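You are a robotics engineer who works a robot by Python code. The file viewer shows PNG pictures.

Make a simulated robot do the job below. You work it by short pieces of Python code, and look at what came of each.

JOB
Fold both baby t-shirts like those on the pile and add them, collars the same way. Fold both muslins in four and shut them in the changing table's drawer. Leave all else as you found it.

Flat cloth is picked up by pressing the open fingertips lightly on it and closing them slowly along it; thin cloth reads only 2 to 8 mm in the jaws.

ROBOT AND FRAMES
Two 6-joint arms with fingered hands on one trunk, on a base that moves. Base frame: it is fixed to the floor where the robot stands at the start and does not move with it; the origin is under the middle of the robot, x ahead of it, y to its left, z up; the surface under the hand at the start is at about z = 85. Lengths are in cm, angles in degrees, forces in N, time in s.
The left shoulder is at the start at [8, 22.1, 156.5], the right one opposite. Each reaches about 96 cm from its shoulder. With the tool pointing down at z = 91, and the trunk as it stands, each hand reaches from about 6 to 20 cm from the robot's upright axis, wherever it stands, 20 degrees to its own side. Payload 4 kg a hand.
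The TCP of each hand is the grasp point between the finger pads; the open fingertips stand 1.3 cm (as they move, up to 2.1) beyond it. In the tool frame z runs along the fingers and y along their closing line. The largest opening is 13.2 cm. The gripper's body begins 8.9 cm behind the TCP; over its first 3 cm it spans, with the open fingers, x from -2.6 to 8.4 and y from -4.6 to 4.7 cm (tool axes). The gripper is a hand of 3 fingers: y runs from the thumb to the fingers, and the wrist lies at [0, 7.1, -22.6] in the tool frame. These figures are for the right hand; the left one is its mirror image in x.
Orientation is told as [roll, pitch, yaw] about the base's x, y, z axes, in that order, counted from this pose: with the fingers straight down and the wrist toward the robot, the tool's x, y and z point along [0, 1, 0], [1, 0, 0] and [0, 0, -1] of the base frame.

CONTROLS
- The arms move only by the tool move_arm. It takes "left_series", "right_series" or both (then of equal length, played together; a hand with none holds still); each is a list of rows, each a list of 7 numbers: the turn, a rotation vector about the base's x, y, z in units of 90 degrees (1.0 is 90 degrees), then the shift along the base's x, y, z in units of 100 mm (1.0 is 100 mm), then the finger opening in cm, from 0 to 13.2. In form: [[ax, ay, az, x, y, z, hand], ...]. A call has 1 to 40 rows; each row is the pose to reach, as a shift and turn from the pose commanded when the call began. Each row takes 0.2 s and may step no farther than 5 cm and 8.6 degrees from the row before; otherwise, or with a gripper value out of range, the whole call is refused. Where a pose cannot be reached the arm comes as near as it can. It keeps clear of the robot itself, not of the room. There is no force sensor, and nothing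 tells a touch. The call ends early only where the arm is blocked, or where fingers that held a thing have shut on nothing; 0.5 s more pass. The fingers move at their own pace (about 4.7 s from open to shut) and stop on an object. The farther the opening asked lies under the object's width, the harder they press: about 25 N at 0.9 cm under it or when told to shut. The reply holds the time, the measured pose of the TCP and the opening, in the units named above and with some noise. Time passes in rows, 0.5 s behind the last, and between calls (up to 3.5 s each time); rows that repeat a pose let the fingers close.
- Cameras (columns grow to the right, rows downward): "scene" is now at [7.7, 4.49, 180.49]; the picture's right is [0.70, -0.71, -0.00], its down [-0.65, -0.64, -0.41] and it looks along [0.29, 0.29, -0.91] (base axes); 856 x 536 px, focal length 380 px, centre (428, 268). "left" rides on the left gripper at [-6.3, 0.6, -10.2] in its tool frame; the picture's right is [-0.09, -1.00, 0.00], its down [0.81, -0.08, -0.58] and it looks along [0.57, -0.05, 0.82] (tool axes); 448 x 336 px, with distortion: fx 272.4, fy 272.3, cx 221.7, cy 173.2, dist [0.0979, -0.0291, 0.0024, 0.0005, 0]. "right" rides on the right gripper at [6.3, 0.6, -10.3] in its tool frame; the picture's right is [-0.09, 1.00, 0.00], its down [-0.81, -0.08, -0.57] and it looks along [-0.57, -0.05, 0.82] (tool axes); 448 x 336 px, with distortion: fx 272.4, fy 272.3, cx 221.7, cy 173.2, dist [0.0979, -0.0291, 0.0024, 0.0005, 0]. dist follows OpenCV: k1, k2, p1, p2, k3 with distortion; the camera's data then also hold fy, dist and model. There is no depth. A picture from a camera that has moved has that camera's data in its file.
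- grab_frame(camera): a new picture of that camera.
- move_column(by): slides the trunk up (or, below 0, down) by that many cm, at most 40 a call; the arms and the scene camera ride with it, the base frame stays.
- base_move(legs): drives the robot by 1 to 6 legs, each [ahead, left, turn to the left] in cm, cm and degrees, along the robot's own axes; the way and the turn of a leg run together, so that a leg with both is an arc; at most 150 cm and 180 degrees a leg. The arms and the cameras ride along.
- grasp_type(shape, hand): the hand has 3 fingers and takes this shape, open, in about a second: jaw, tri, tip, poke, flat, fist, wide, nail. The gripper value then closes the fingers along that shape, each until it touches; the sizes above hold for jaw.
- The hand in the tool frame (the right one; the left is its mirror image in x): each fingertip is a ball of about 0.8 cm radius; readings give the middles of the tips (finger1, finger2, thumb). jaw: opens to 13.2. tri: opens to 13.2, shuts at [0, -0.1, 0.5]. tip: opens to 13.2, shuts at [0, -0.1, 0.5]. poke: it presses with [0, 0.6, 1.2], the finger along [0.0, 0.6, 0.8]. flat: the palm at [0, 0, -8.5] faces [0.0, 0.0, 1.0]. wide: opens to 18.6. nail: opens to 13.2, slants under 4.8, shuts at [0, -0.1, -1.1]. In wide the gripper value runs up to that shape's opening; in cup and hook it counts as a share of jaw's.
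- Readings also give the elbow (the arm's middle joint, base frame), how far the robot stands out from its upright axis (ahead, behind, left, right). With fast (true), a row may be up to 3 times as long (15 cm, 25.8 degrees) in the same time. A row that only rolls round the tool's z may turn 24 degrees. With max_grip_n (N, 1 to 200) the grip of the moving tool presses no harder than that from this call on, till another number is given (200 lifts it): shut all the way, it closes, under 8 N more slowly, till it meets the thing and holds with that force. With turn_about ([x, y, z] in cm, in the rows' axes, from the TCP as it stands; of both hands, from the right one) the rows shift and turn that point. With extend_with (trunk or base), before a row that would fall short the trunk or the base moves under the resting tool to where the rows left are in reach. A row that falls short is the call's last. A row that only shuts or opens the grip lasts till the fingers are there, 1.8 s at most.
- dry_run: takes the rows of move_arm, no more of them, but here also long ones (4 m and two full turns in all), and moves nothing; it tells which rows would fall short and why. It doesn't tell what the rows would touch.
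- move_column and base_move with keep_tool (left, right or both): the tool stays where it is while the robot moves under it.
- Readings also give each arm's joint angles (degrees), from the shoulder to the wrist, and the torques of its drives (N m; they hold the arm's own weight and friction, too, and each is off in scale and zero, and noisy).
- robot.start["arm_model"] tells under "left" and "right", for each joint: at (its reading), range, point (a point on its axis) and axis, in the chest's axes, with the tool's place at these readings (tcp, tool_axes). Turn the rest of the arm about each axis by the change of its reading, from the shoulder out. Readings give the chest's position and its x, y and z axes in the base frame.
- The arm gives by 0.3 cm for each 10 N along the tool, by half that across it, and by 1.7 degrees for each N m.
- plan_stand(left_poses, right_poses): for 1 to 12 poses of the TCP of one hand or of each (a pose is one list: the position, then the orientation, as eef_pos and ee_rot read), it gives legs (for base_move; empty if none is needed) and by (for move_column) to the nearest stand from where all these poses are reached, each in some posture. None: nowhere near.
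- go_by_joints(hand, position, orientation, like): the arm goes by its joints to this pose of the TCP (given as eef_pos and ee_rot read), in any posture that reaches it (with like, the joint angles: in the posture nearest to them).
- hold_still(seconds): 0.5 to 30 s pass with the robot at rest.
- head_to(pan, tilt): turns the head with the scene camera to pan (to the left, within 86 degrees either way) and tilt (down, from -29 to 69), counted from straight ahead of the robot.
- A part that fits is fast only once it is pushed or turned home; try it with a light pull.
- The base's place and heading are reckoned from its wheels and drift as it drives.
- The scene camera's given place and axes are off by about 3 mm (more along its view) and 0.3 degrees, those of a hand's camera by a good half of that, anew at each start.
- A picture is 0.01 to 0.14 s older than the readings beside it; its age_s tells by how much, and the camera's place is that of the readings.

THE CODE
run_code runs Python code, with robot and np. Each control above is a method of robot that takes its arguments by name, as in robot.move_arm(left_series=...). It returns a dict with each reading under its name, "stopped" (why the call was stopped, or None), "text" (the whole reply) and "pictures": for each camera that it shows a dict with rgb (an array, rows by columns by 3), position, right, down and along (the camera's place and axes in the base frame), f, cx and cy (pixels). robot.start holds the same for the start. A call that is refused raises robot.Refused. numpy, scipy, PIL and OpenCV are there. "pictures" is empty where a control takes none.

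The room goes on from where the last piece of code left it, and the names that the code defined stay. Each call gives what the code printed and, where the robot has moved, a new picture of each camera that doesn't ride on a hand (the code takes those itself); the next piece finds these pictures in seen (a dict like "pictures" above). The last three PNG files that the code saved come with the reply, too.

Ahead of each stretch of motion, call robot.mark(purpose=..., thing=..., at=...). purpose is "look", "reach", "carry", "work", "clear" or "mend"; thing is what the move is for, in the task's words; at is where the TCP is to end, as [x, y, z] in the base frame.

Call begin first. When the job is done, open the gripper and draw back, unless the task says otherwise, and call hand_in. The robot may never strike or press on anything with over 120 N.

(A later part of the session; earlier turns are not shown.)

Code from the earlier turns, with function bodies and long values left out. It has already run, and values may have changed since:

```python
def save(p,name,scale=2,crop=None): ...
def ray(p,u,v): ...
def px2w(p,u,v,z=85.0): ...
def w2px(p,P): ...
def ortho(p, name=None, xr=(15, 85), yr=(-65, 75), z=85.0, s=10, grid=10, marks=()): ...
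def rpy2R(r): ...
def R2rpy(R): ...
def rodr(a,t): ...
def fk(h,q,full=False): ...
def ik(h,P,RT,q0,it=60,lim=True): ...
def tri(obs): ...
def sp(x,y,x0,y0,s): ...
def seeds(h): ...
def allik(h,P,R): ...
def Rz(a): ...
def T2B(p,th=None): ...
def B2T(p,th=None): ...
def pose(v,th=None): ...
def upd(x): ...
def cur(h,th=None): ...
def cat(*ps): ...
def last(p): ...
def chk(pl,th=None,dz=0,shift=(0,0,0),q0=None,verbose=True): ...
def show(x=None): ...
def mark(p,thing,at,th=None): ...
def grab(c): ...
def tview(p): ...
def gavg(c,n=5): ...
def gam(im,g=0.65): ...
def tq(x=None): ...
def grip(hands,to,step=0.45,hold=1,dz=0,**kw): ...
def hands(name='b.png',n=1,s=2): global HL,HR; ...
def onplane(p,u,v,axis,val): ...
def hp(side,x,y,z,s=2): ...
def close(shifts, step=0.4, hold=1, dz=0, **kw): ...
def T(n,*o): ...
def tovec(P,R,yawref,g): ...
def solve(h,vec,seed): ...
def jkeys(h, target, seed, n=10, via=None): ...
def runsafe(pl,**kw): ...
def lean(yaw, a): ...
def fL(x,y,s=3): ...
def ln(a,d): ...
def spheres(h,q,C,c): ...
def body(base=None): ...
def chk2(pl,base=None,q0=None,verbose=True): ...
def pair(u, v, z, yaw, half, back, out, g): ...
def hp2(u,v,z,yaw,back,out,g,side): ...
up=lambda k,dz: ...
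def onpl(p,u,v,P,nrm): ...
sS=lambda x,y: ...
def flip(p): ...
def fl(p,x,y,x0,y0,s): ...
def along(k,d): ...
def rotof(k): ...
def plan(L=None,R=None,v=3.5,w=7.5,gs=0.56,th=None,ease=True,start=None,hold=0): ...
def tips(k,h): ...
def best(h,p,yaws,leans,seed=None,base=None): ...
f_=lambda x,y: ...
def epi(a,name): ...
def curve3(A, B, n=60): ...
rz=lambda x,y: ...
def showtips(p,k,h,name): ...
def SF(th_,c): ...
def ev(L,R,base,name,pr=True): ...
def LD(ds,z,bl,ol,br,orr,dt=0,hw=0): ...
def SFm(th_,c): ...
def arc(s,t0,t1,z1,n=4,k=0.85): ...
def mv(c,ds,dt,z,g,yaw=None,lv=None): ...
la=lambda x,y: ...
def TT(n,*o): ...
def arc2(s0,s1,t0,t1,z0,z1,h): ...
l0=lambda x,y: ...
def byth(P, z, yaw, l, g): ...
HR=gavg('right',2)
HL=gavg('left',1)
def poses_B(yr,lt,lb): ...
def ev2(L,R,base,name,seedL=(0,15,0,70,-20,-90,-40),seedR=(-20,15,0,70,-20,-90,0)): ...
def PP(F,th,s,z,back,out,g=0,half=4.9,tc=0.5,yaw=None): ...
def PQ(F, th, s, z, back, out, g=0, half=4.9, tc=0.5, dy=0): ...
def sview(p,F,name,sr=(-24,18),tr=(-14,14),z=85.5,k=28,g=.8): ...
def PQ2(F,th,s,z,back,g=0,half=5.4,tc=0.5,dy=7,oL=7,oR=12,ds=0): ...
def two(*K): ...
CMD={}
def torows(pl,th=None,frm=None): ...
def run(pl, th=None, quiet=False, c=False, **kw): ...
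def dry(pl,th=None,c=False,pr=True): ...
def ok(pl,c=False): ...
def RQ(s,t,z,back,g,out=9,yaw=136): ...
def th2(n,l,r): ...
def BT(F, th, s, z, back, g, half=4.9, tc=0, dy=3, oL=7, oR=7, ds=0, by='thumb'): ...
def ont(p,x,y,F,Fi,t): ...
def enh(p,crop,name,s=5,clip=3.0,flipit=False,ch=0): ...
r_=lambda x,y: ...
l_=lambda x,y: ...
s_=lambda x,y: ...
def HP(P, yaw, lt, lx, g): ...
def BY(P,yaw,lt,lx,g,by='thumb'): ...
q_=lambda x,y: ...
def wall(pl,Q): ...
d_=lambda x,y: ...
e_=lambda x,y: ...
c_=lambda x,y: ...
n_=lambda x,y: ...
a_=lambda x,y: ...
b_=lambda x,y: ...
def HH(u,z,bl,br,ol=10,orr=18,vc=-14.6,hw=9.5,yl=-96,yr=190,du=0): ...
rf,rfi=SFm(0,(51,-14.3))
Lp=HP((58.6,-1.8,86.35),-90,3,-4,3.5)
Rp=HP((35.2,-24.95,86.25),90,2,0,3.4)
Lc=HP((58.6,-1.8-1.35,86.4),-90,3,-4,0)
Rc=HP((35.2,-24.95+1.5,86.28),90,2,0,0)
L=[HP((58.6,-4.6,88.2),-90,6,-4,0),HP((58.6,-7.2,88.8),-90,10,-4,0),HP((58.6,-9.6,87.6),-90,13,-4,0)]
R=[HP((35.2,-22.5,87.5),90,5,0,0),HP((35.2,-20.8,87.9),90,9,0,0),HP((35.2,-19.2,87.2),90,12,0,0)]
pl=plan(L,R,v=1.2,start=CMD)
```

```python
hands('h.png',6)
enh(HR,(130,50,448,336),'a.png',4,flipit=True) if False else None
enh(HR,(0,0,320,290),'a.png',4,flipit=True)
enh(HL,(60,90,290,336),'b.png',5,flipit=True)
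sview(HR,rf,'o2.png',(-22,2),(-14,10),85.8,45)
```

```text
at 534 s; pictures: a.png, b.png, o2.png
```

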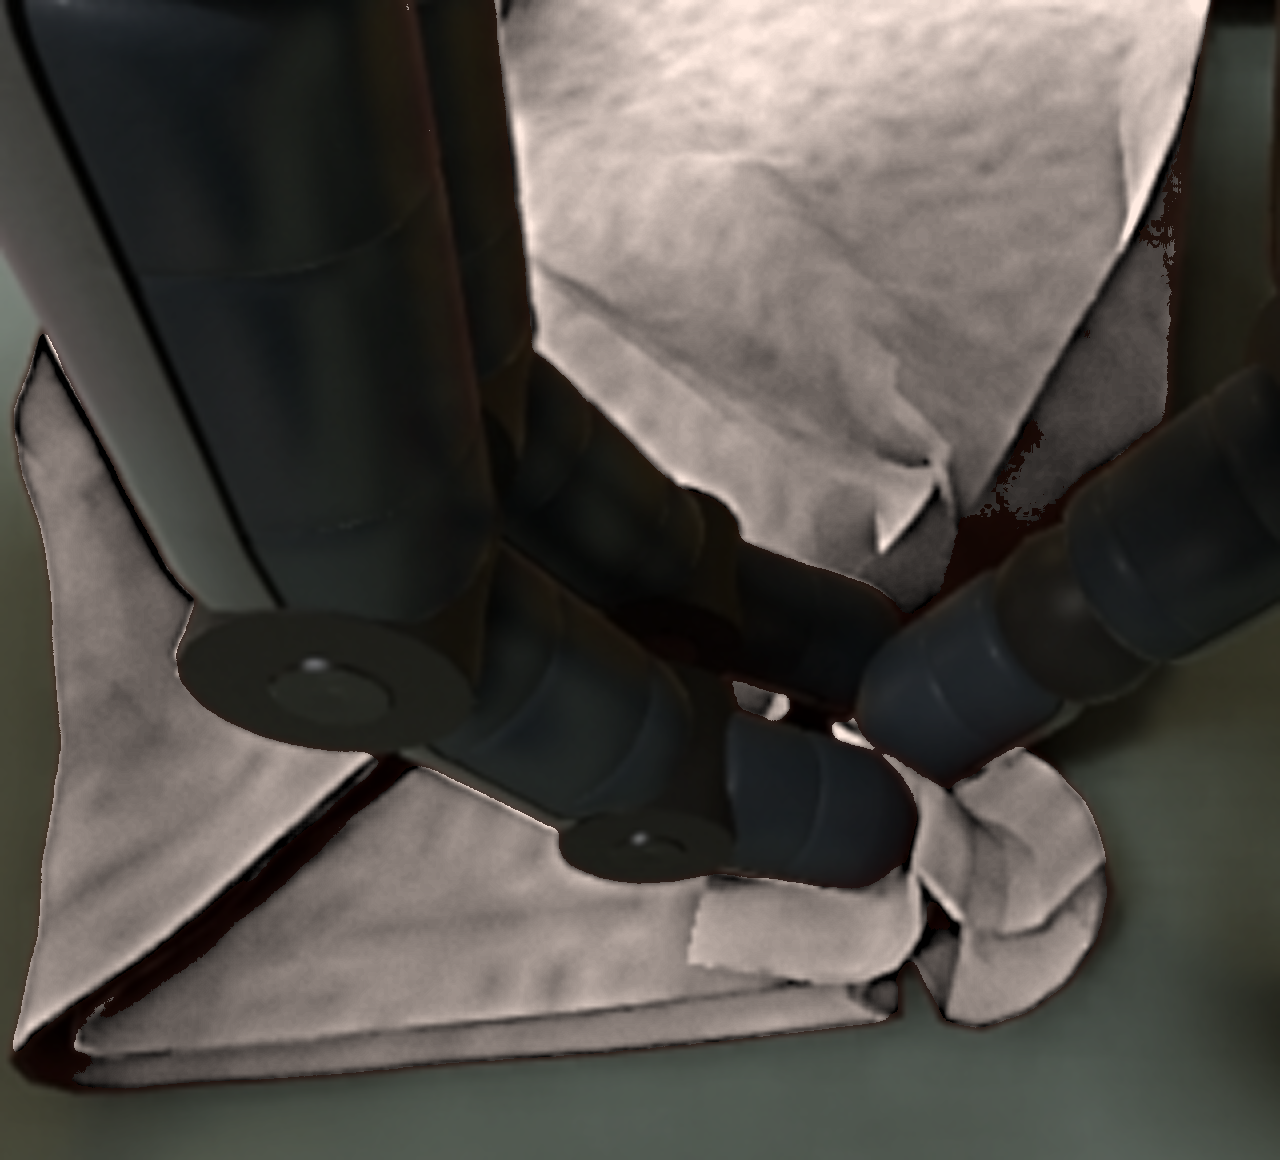

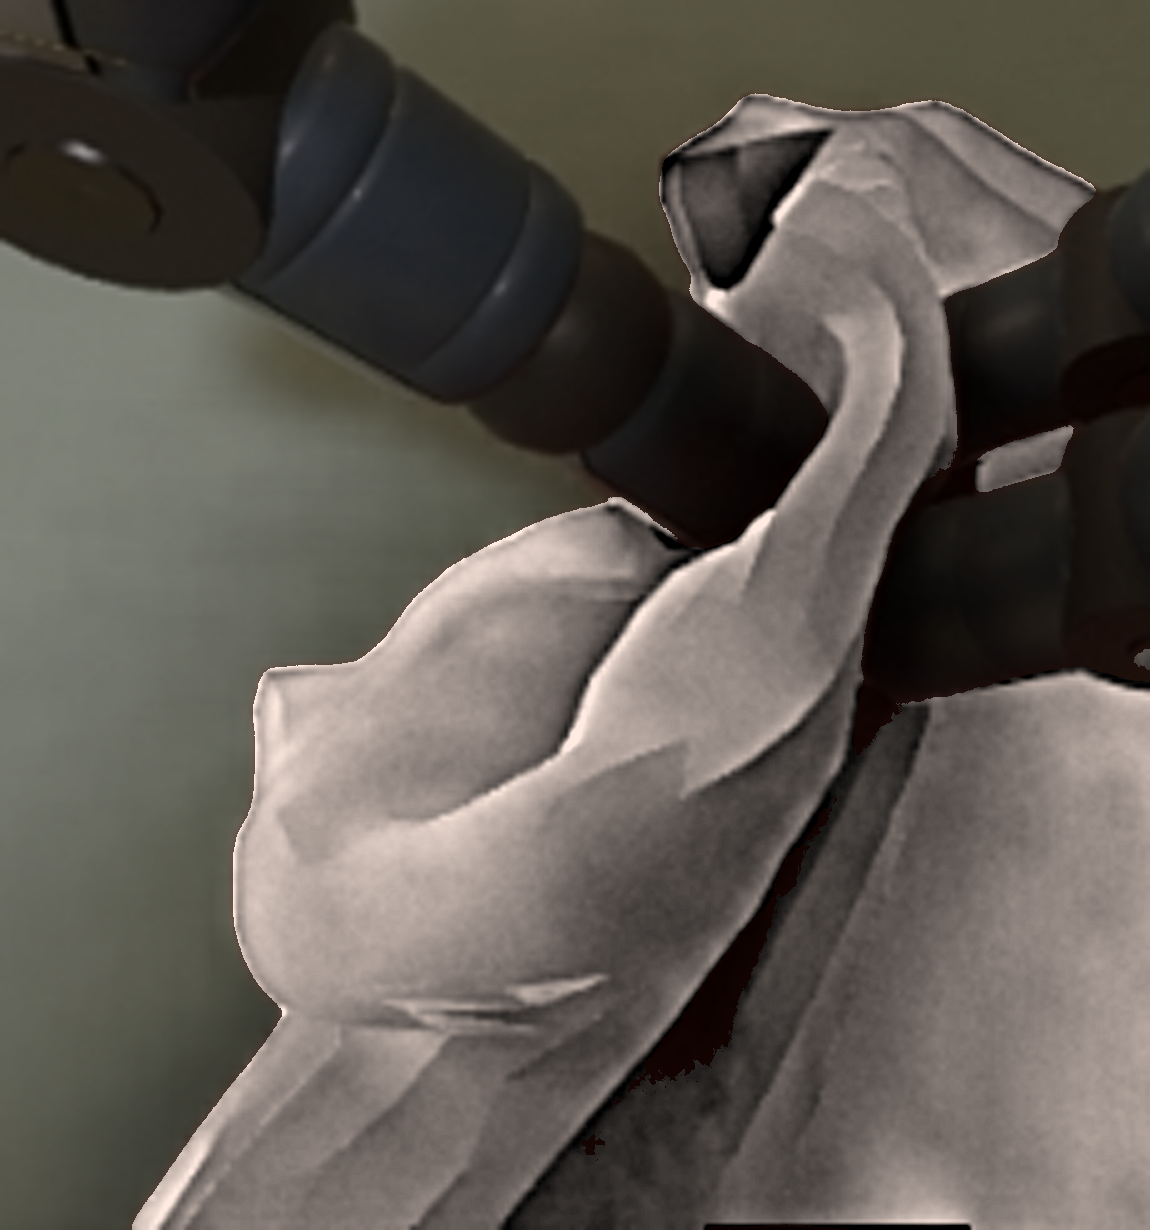

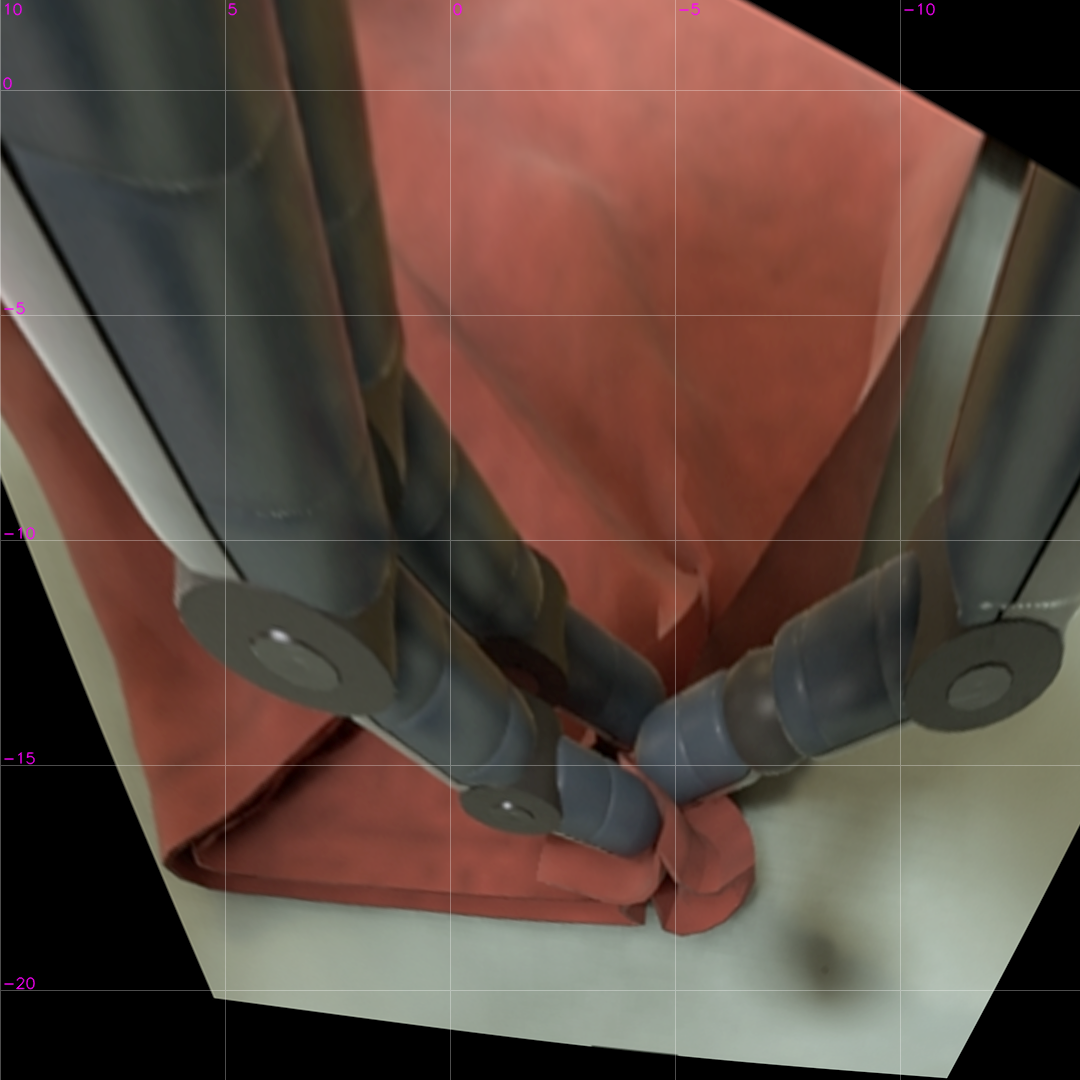

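```python
sview(HL,rf,'o.png',(-4,18),(-8,14),85.8,45)
S=gavg('scene',8); enh(S,(350,230,480,375),'a.png',8)
for n,x,y in [('cuffcorner',672,222),('cuff top',670,95),('fold',715,5),('cuff',560,288),('far',512,425),('far2',402,450),('collar?',60,308)]:
    print(n,rfi(hp('l',x,y,85.5)),rfi(hp('l',x,y,86.5)),rfi(hp('l',x,y,87.5)))
```

```text
cuffcorner [5.5 9.1] [5.1 8.8] [4.6 8.6]
cuff top [3.1 8.2] [2.9 8. ] [2.7 7.8]
fold [1.7 8.4] [1.6 8.2] [1.5 8. ]
cuff [7.6 7.2] [7.  7.1] [6.4 7. ]
far [12.7  6.9] [11.7  6.8] [10.6  6.8]
far2 [15.1  3.5] [13.8  3.7] [12.6  4. ]
collar? [12.1 -8. ] [11.1 -6.8] [10.1 -5.6]
at 534 s; pictures: o.png, a.png
```

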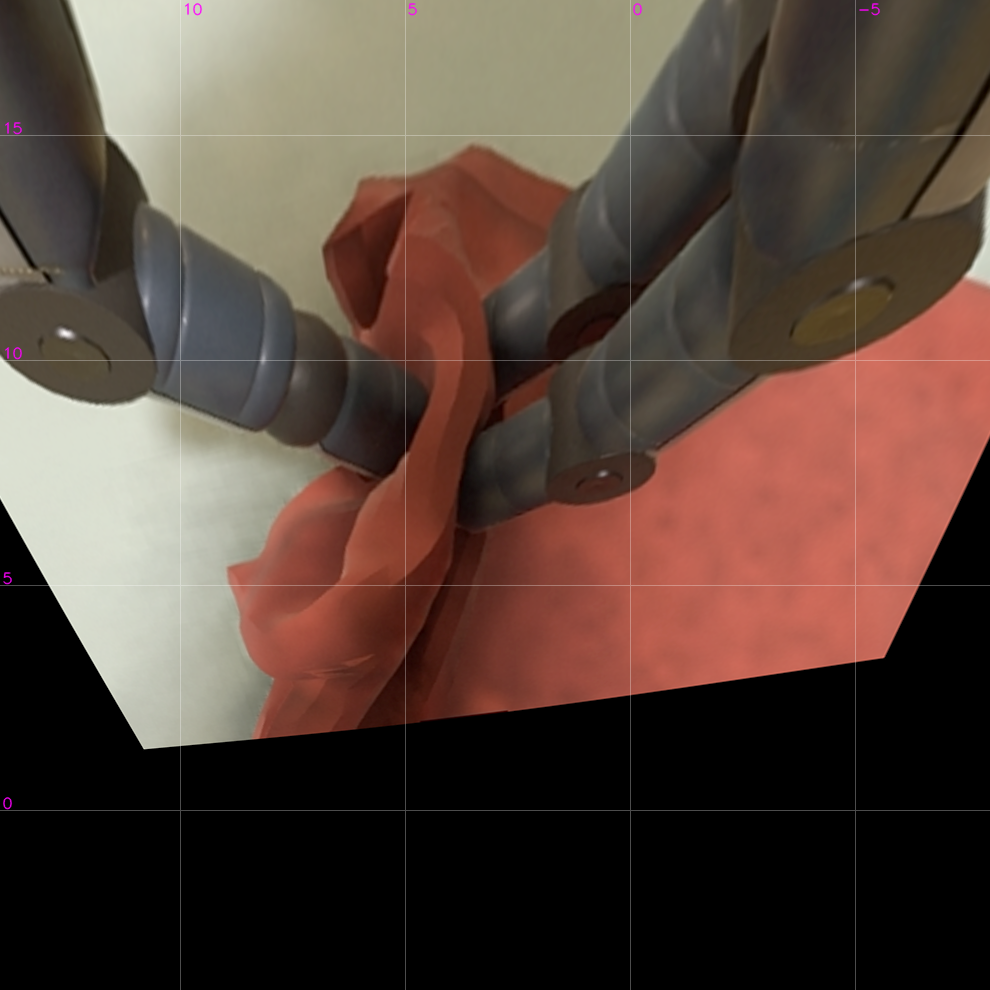

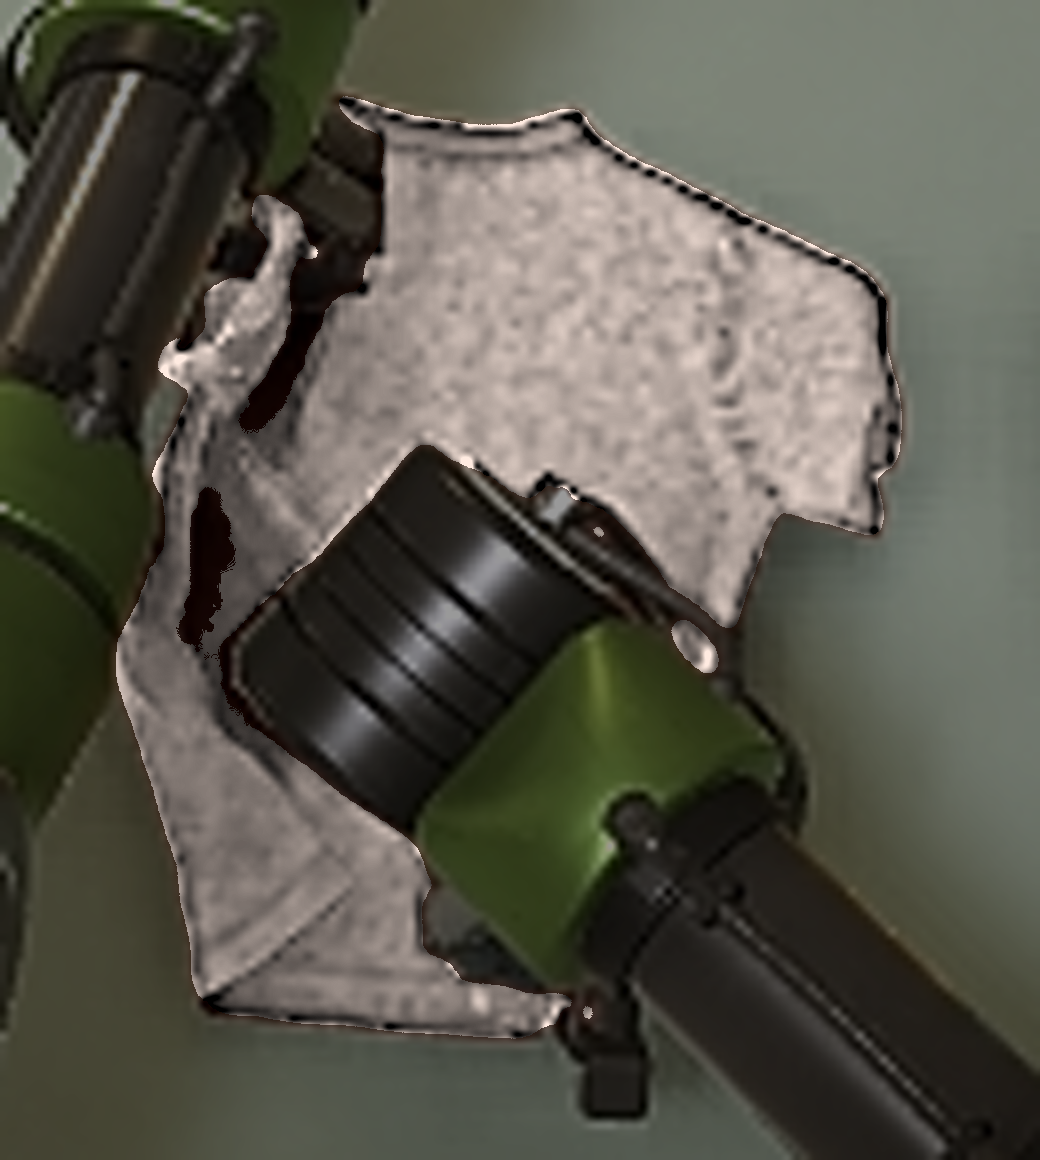

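```python
L=[HP((59.0,-10.5,88.0),-83,14,-4,0),HP((59.4,-11.3,88.0),-75,15,-4,0)]
R=[HP((35.0,-21.0,89.0),90,8,2,0),HP((34.7,-22.2,90.2),90,4,4,0)]
pl=plan(L,R,v=1.1,w=4,start=CMD); Q=chk2(pl)
if ok(pl,True):
    mark('work','red t-shirt: fold left sleeve and right hem corner in',L[-1])
    run(pl,c=True)
    hands('h.png',4)
    enh(HR,(0,0,380,336),'a.png',3,flipit=True)
    S=gavg('scene',5); sview(S,rf,'o.png',(-24,22),(-24,24),85.4,22)
```

```text
left 6 rows; bad [] err 0.0 min [-14.  24.  52. -27. -88. -70.] max [-13.  26.  56. -23. -84. -57.] step 4.0
right 6 rows; bad [] err 0.0 min [ -46.   -0.   85.  -29. -113.  -49.] max [ -44.    2.   91.  -22. -106.  -49.] step 2.0
  gap (np.float64(0.4), 4, 'fore', 'wrist') rightmost (np.float64(-49.7), 0, 'upper') lowest (np.float64(95.0), 0, 'palm')
every row is in reach
t 535.5 stopped: None chest [ -0.7 -21.5 154. ]
  left [ 59.4  -11.3   87.94 -74.76  -7.83  13.12] w 1.01 q [-14.6, 25.8, 0.0, 53.2, -23.7, -89.1, -56.1]
  right [ 34.7  -22.17  90.19  89.95  -3.9   -4.3 ] w 0.72 q [-46.0, -1.1, 0.0, 92.2, -29.0, -113.2, -49.0]
at 536 s; pictures: scene, h.png, a.png, o.png
```

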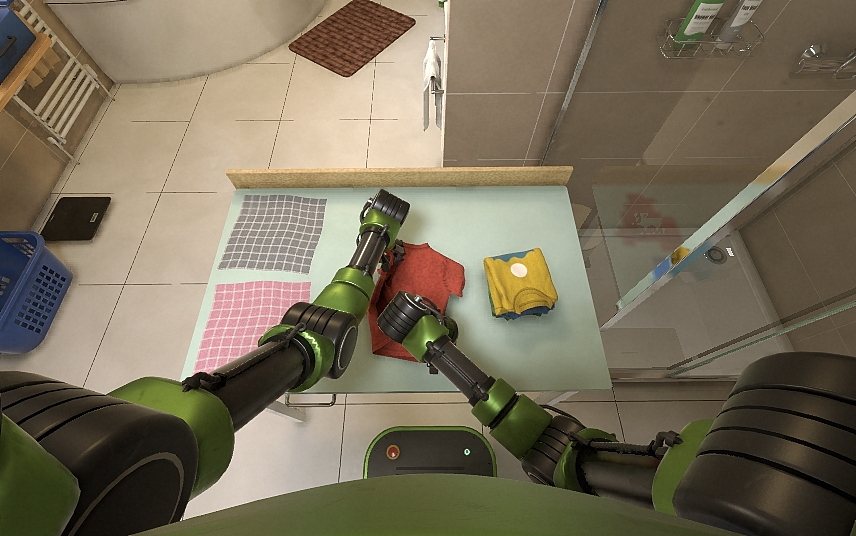

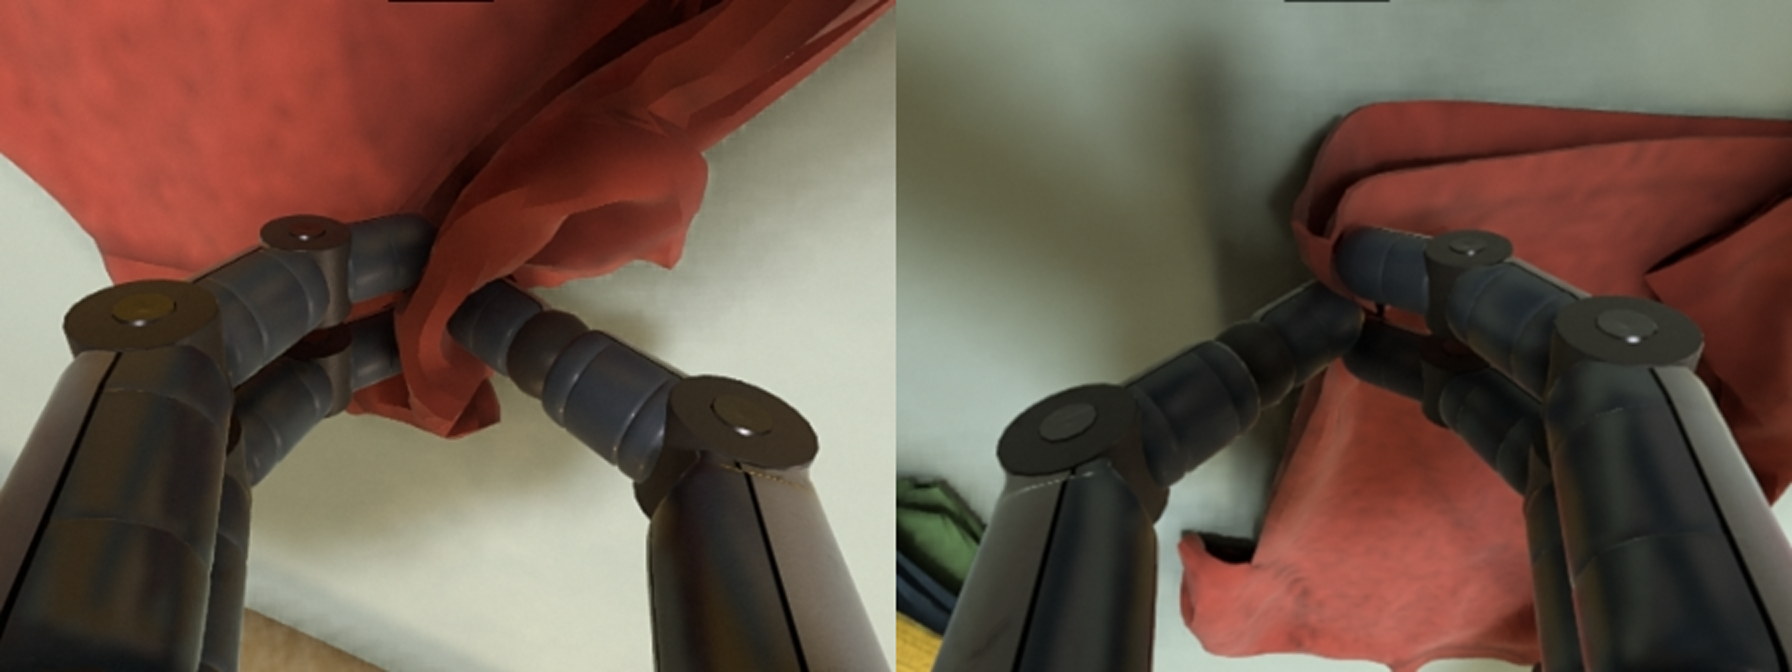

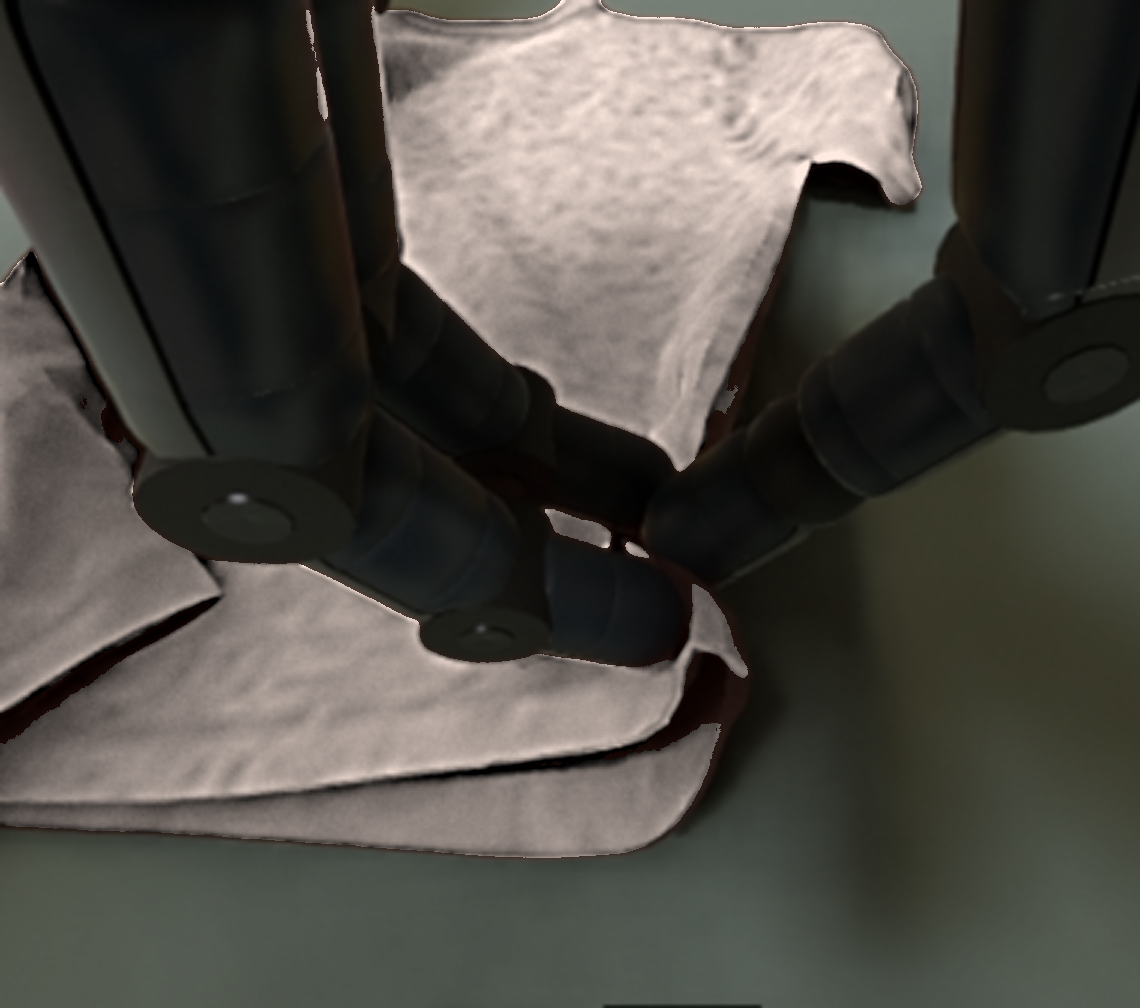

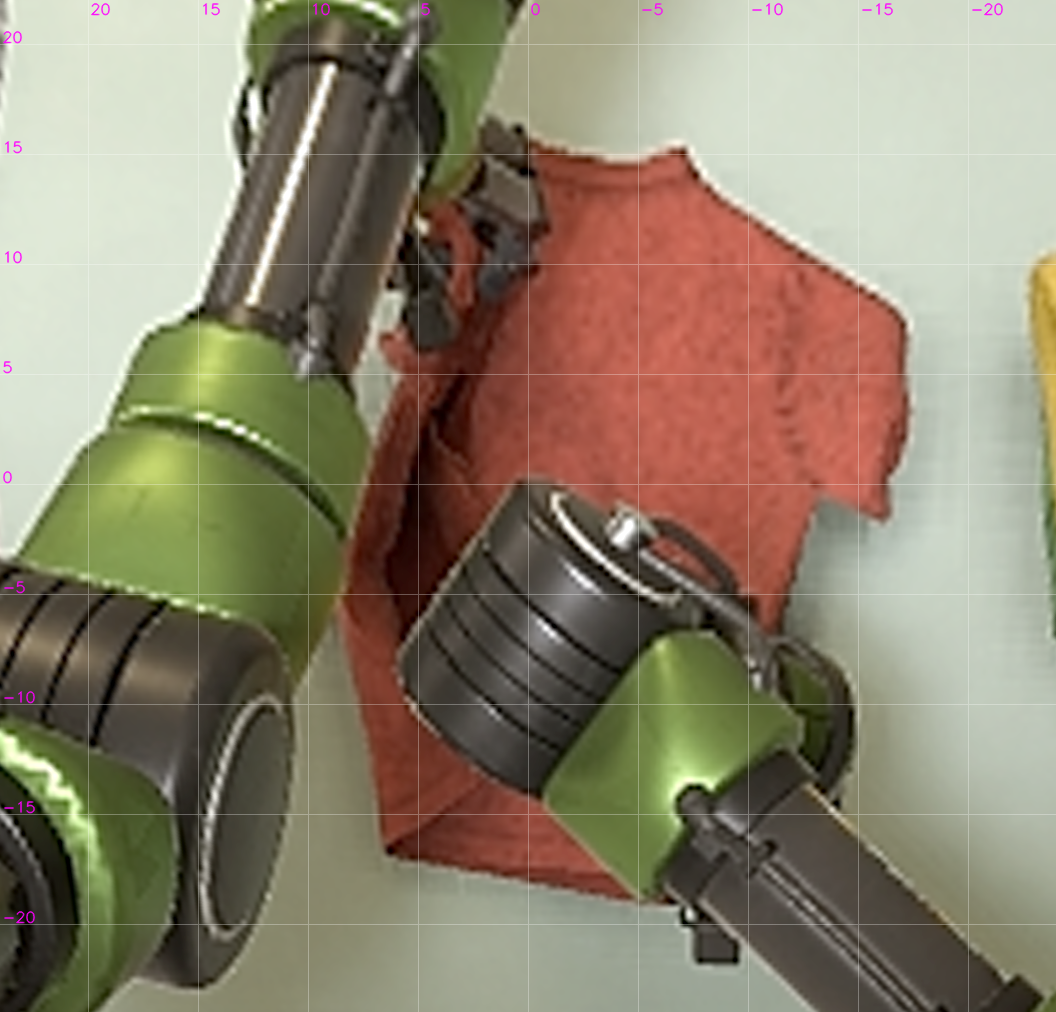

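```python
rf,rfi=SFm(-7.5,(51,-15.35))
sview(HR,rf,'o2.png',(-22,12),(-18,10),85.5,35)
print(rfi(cur('right')),rfi(cur('left')))
for lt,lx in [(14,6),(18,6),(18,12),(22,8)]:
    R=[HP((34.9,-20.3,90.2),86,lt*.55,lx,0),HP((35.1,-18.4,89.2),84,lt*.8,lx,0),HP((35.3,-17.2,87.5),83,lt,lx,0),BY((35.6,-15.2,87.2),83,lt,lx,2.2)]
    print(lt,lx); chk2(plan(None,R,v=1.2,start=CMD))
```

```text
[-15.3  -8.9] [7.8 5.1]
14 6
right 11 rows; bad [] err 0.0 min [ -50.   -0.   81.  -28. -113.  -47.] max [ -46.    6.   91.  -19. -105.  -33.] step 4.0
  gap (np.float64(-3.0), 10, 'fore', 'wrist') rightmost (np.float64(-49.7), 0, 'upper') lowest (np.float64(94.8), 5, 'palm')
18 6
right 11 rows; bad [] err 0.0 min [ -49.   -1.   84.  -28. -112.  -47.] max [ -46.    4.   93.  -17. -102.  -34.] step 4.0
  gap (np.float64(-1.8), 10, 'fore', 'wrist') rightmost (np.float64(-49.8), 1, 'elbow') lowest (np.float64(94.6), 5, 'palm')
18 12
right 12 rows; bad [] err 0.0 min [ -52.   -3.   86.  -29. -112.  -45.] max [-47.   2.  94. -21. -99. -28.] step 7.0
  gap (np.float64(-1.0), 11, 'fore', 'wrist') rightmost (np.float64(-50.6), 2, 'elbow') lowest (np.float64(94.4), 6, 'palm')
22 8
right 11 rows; bad [] err 0.0 min [ -49.   -4.   87.  -28. -112.  -46.] max [-45.   1.  95. -16. -97. -33.] step 4.0
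  gap (np.float64(-0.2), 10, 'fore', 'wrist') rightmost (np.float64(-50.9), 4, 'elbow') lowest (np.float64(94.3), 5, 'palm')
at 536 s; pictures: o2.png
```

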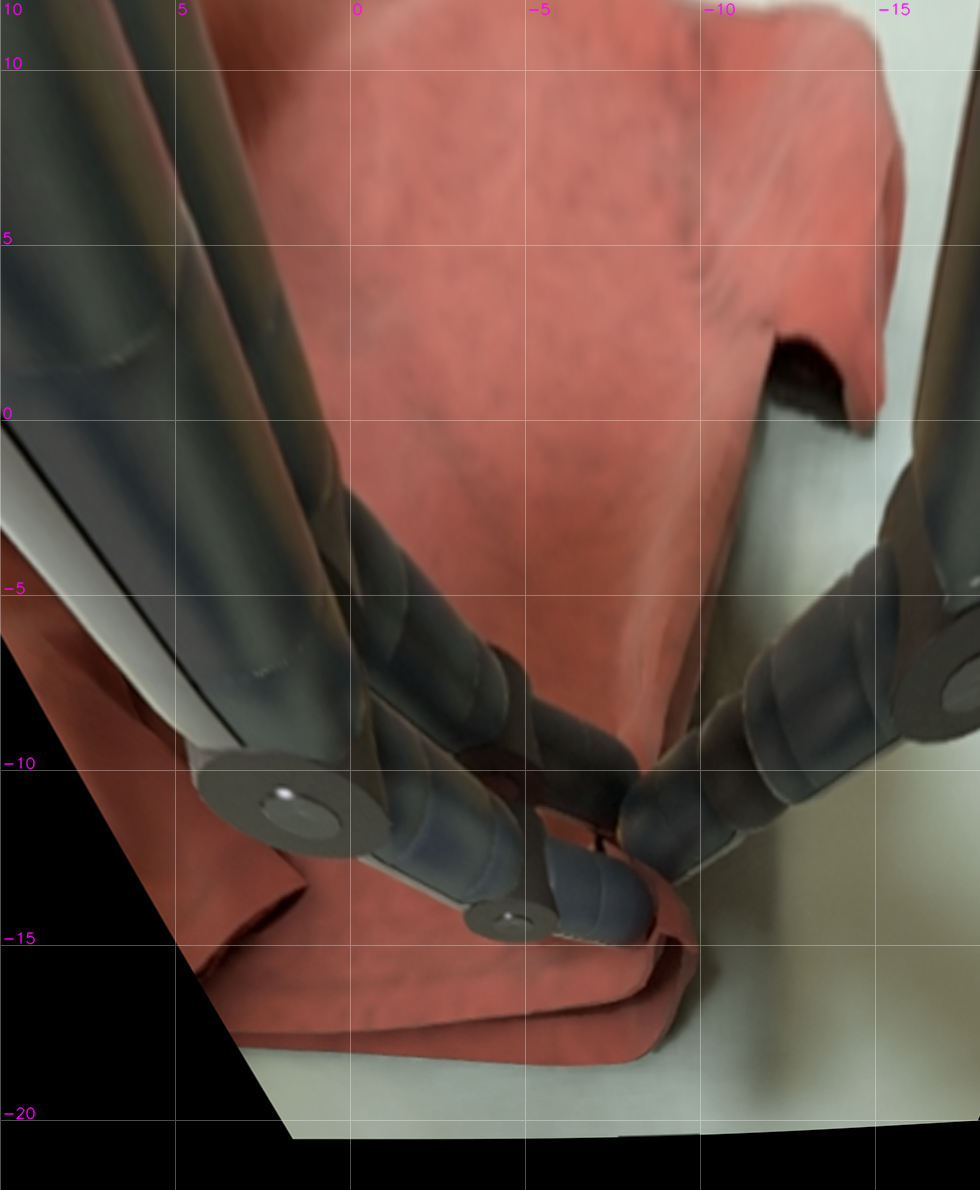

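```python
R=[HP((34.8,-20.3,90.1),86,8,7,0),HP((35.0,-18.3,89.1),84,14,9,0),HP((35.1,-16.9,87.5),83,18,10,0)]
pl=plan(None,R,v=1.2,start=CMD); Q=chk2(pl)
if ok(pl,True):
    mark('work','red t-shirt: fold right hem corner in',R[-1])
    run(pl,c=True)
    hands('h.png',4)
    enh(HR,(0,0,380,336),'a.png',3,flipit=True)
    sview(HR,rf,'o2.png',(-22,5),(-14,10),85.7,40)
```

```text
right 7 rows; bad [] err 0.0 min [ -48.   -2.   89.  -28. -113.  -47.] max [ -46.   -1.   92.  -20. -100.  -32.] step 4.0
  gap (np.float64(0.1), 1, 'fore', 'wrist') rightmost (np.float64(-50.0), 4, 'elbow') lowest (np.float64(94.5), 6, 'palm')
every row is in reach
t 537.4 stopped: None chest [ -0.7 -21.5 154. ]
  left [ 59.4  -11.28  87.95 -74.76  -7.83  13.12] w 1.01 q [-14.6, 25.8, 0.0, 53.2, -23.6, -89.1, -56.1]
  right [ 35.17 -16.84  87.55  82.97 -12.09 -16.64] w 0.72 q [-48.5, -2.4, 0.0, 89.7, -20.0, -100.4, -32.3]
at 537 s; pictures: scene, h.png, a.png, o2.png
```

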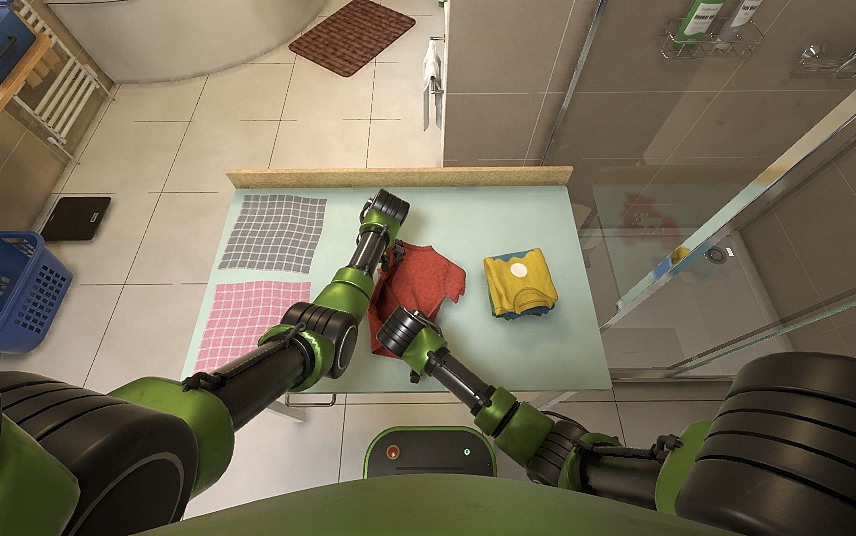

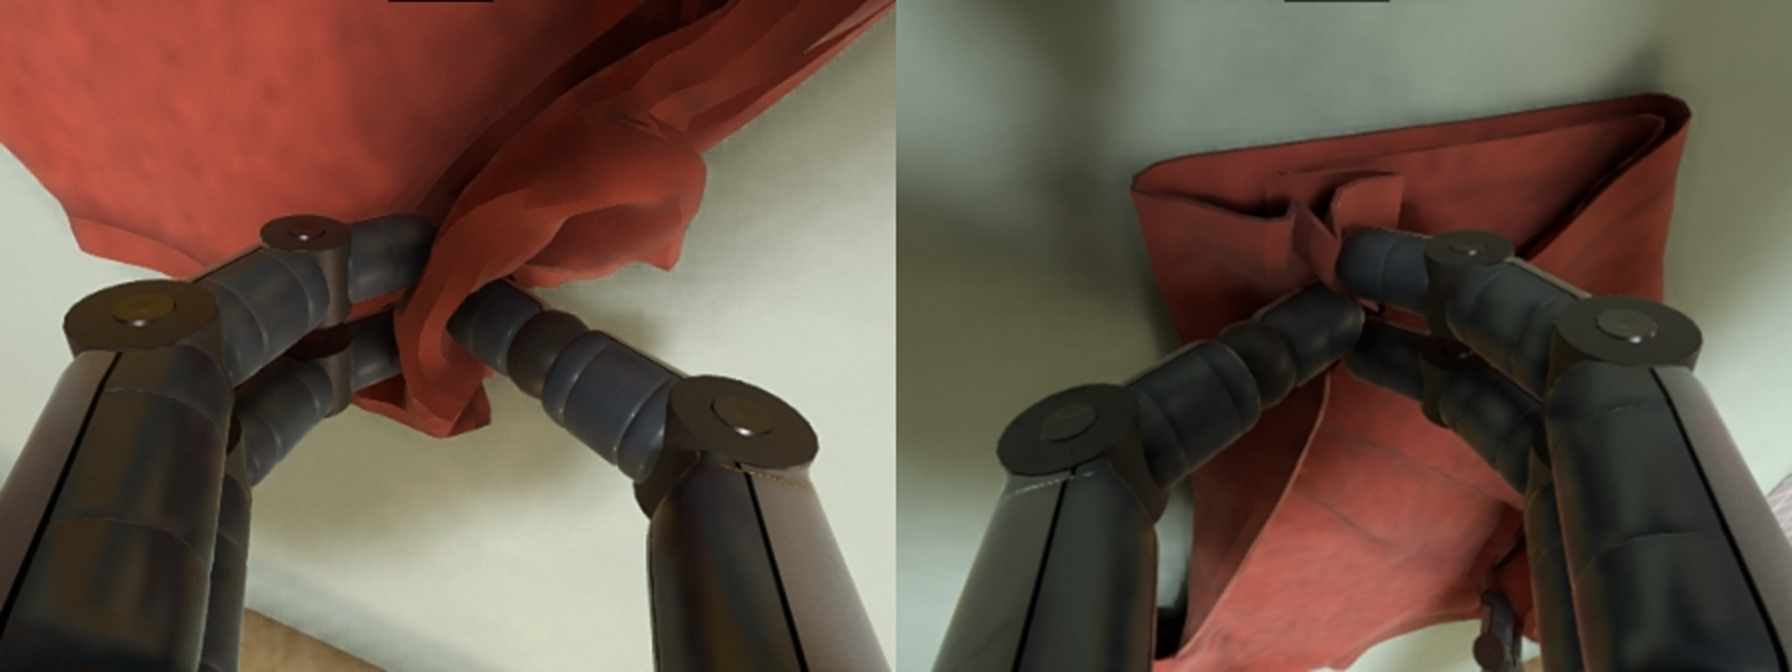

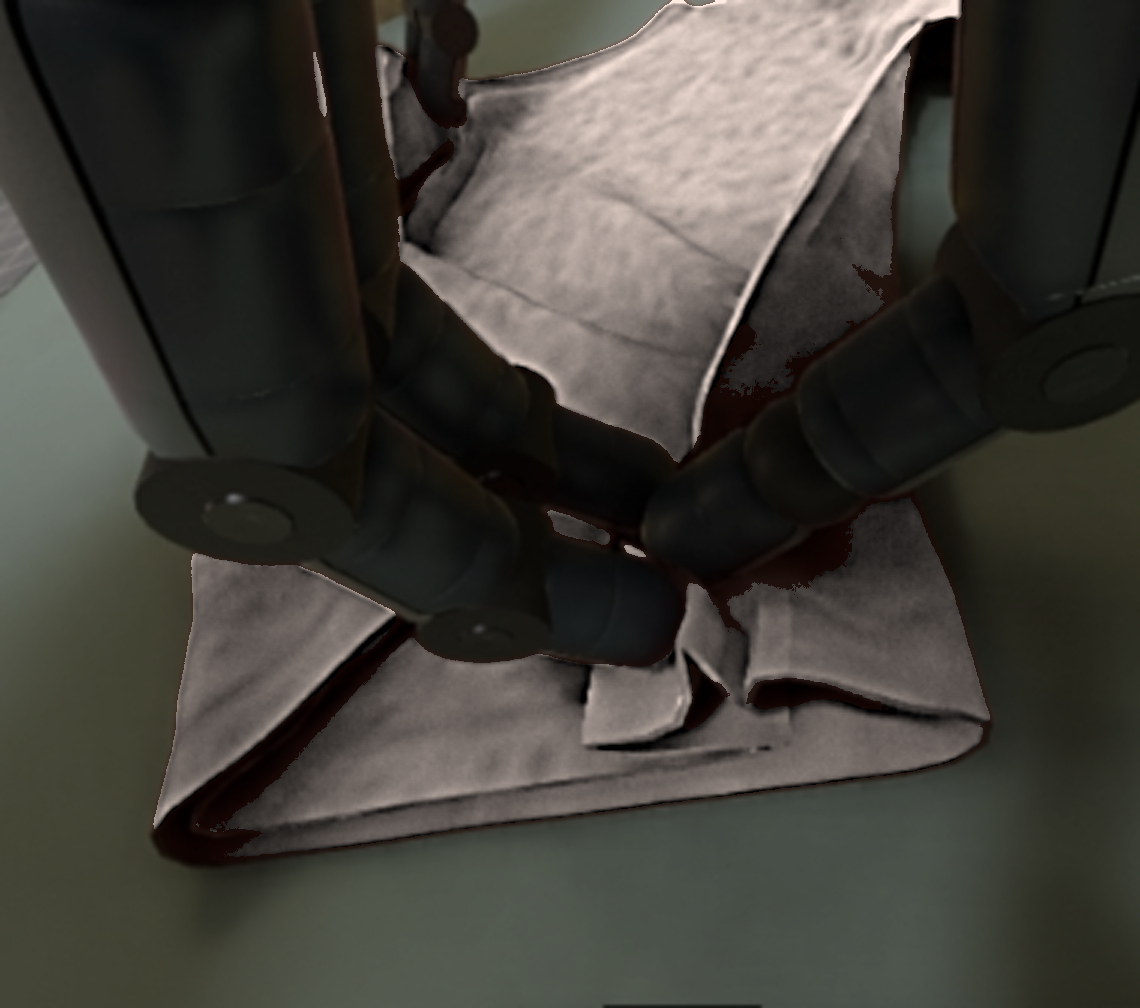

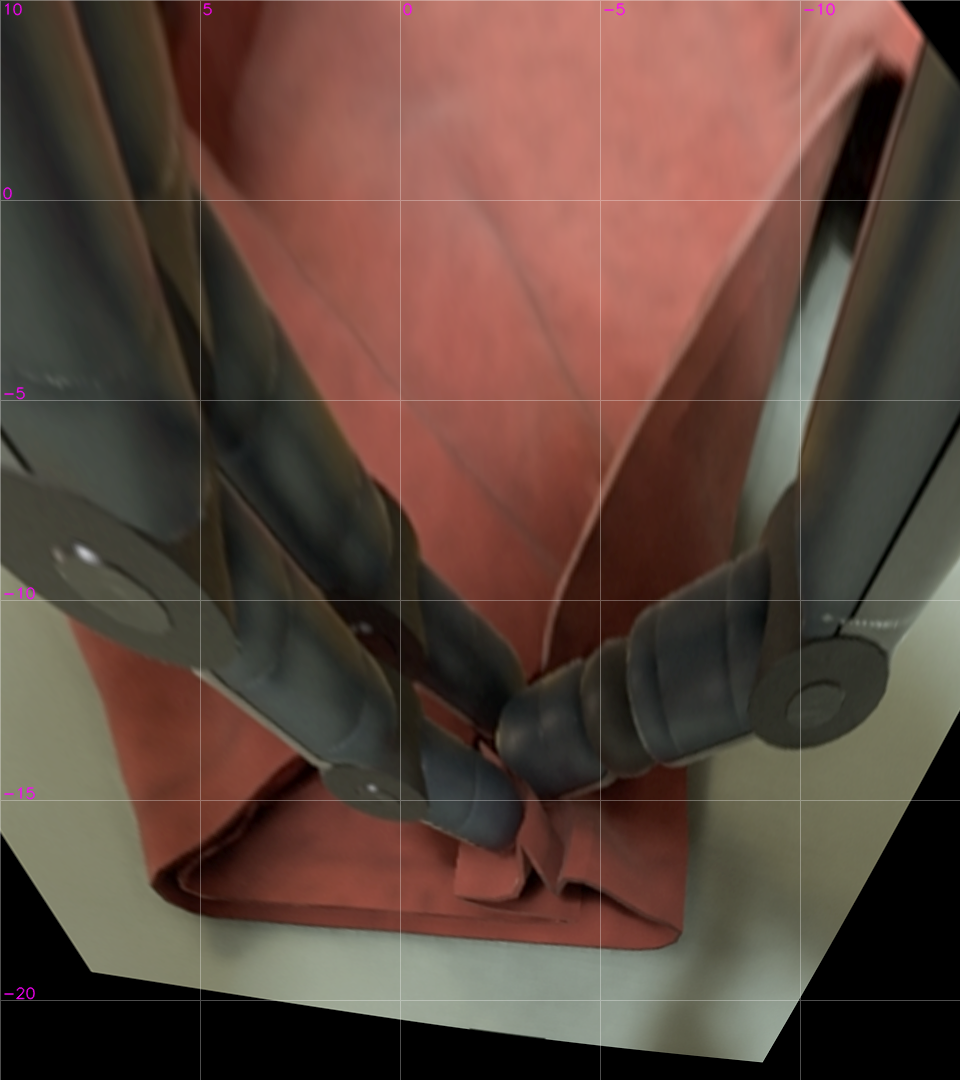

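```python
print(tips(CMD['right'],'right'))
R1=[BY((35.3,-16.9,87.0),83,17,10,1.8),BY((35.5,-15.7,87.1),83,17,10,2.6)]
R2=[BY((35.9,-16.2,89.3),83,17,9,2.9),BY((39,-23,92.3),82,13,6,3.2),BY((43.5,-30.5,93),80,8,4,3.4)]
p1=plan(None,R1,v=1.0,gs=.5,start=CMD,ease=False); p2=plan(None,R2,v=2.8,start=last(p1)); pl=cat(p1,p2); Q=chk2(pl)
if ok(pl,True):
    mark('clear','red t-shirt: right hem corner',R2[-1])
    run(pl,c=True)
    hands('h.png',4)
    S=gavg('scene',5); sview(S,rf,'o.png',(-24,22),(-24,24),85.4,22)
```

```text
[[ 34.1 -15.8  87.1]
 [ 36.4 -16.2  87.5]
 [ 35.1 -17.5  86.9]]
right 15 rows; bad [] err 0.0 min [ -51.   -2.   85.  -29. -113.  -57.] max [ -29.    5.   95.  -20. -101.  -30.] step 4.0
  gap (np.float64(-2.6), 7, 'fore', 'wrist') rightmost (np.float64(-49.7), 0, 'elbow') lowest (np.float64(94.6), 0, 'palm')
right hand would fall short: row 7, 8, 9, 10, 11 (row 7: the arm would meet the other arm; short by 0.9 cm and 0.0 degrees; another posture of the arm reaches the last pose; with extend_with the robot looks for a place from which the rows are in reach)
at 537 s; pictures: scene
```

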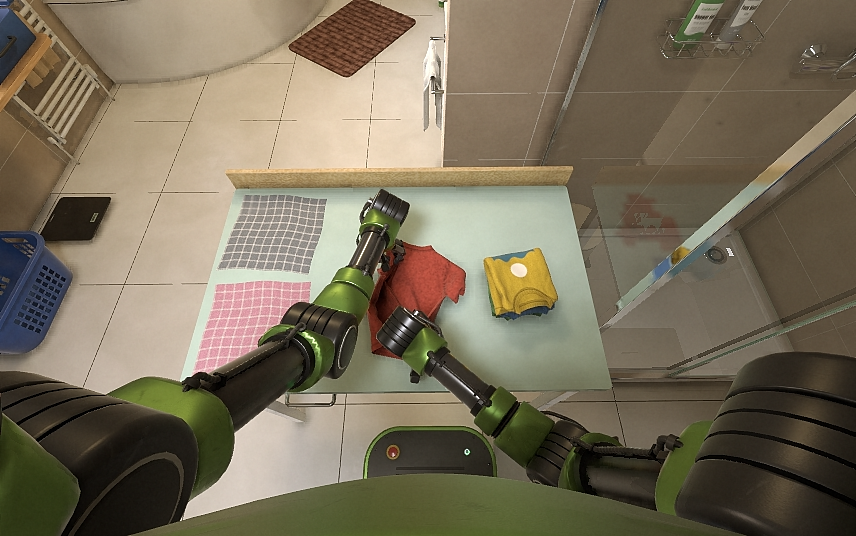

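```python
R1=[BY((35.3,-16.9,87.0),83,20,10,1.8),BY((35.5,-15.8,87.1),83,24,10,2.6)]
R2=[BY((35.7,-16.6,89.2),83,24,10,2.9),BY((38.5,-23,92.0),82,18,7,3.2),BY((43.5,-30.5,93),80,8,4,3.4)]
p1=plan(None,R1,v=1.0,gs=.5,start=CMD,ease=False); p2=plan(None,R2,v=2.8,start=last(p1)); pl=cat(p1,p2); Q=chk2(pl)
if ok(pl,True):
    mark('clear','red t-shirt: right hem corner',R2[-1])
    run(pl,c=True)
    hands('h.png',4)
    S=gavg('scene',5); sview(S,rf,'o.png',(-24,22),(-24,24),85.4,22)
```

```text
right 15 rows; bad [] err 0.0 min [ -49.   -3.   89.  -29. -112.  -57.] max [-29.   5.  98. -17. -96. -32.] step 4.0
  gap (np.float64(0.7), 7, 'fore', 'wrist') rightmost (np.float64(-50.6), 8, 'elbow') lowest (np.float64(94.5), 0, 'palm')
every row is in reach
t 541.0 stopped: None chest [ -0.7 -21.5 154. ]
  left [ 59.4  -11.31  87.98 -74.76  -7.83  13.12] w 1.01 q [-14.6, 25.7, 0.0, 53.4, -23.6, -89.2, -56.1]
  right [ 43.9  -28.09  93.74  79.93  -5.13  -7.32] w 3.31 q [-28.7, 4.1, 0.0, 92.7, -28.9, -112.6, -57.5]
at 541 s; pictures: scene, h.png, o.png
```

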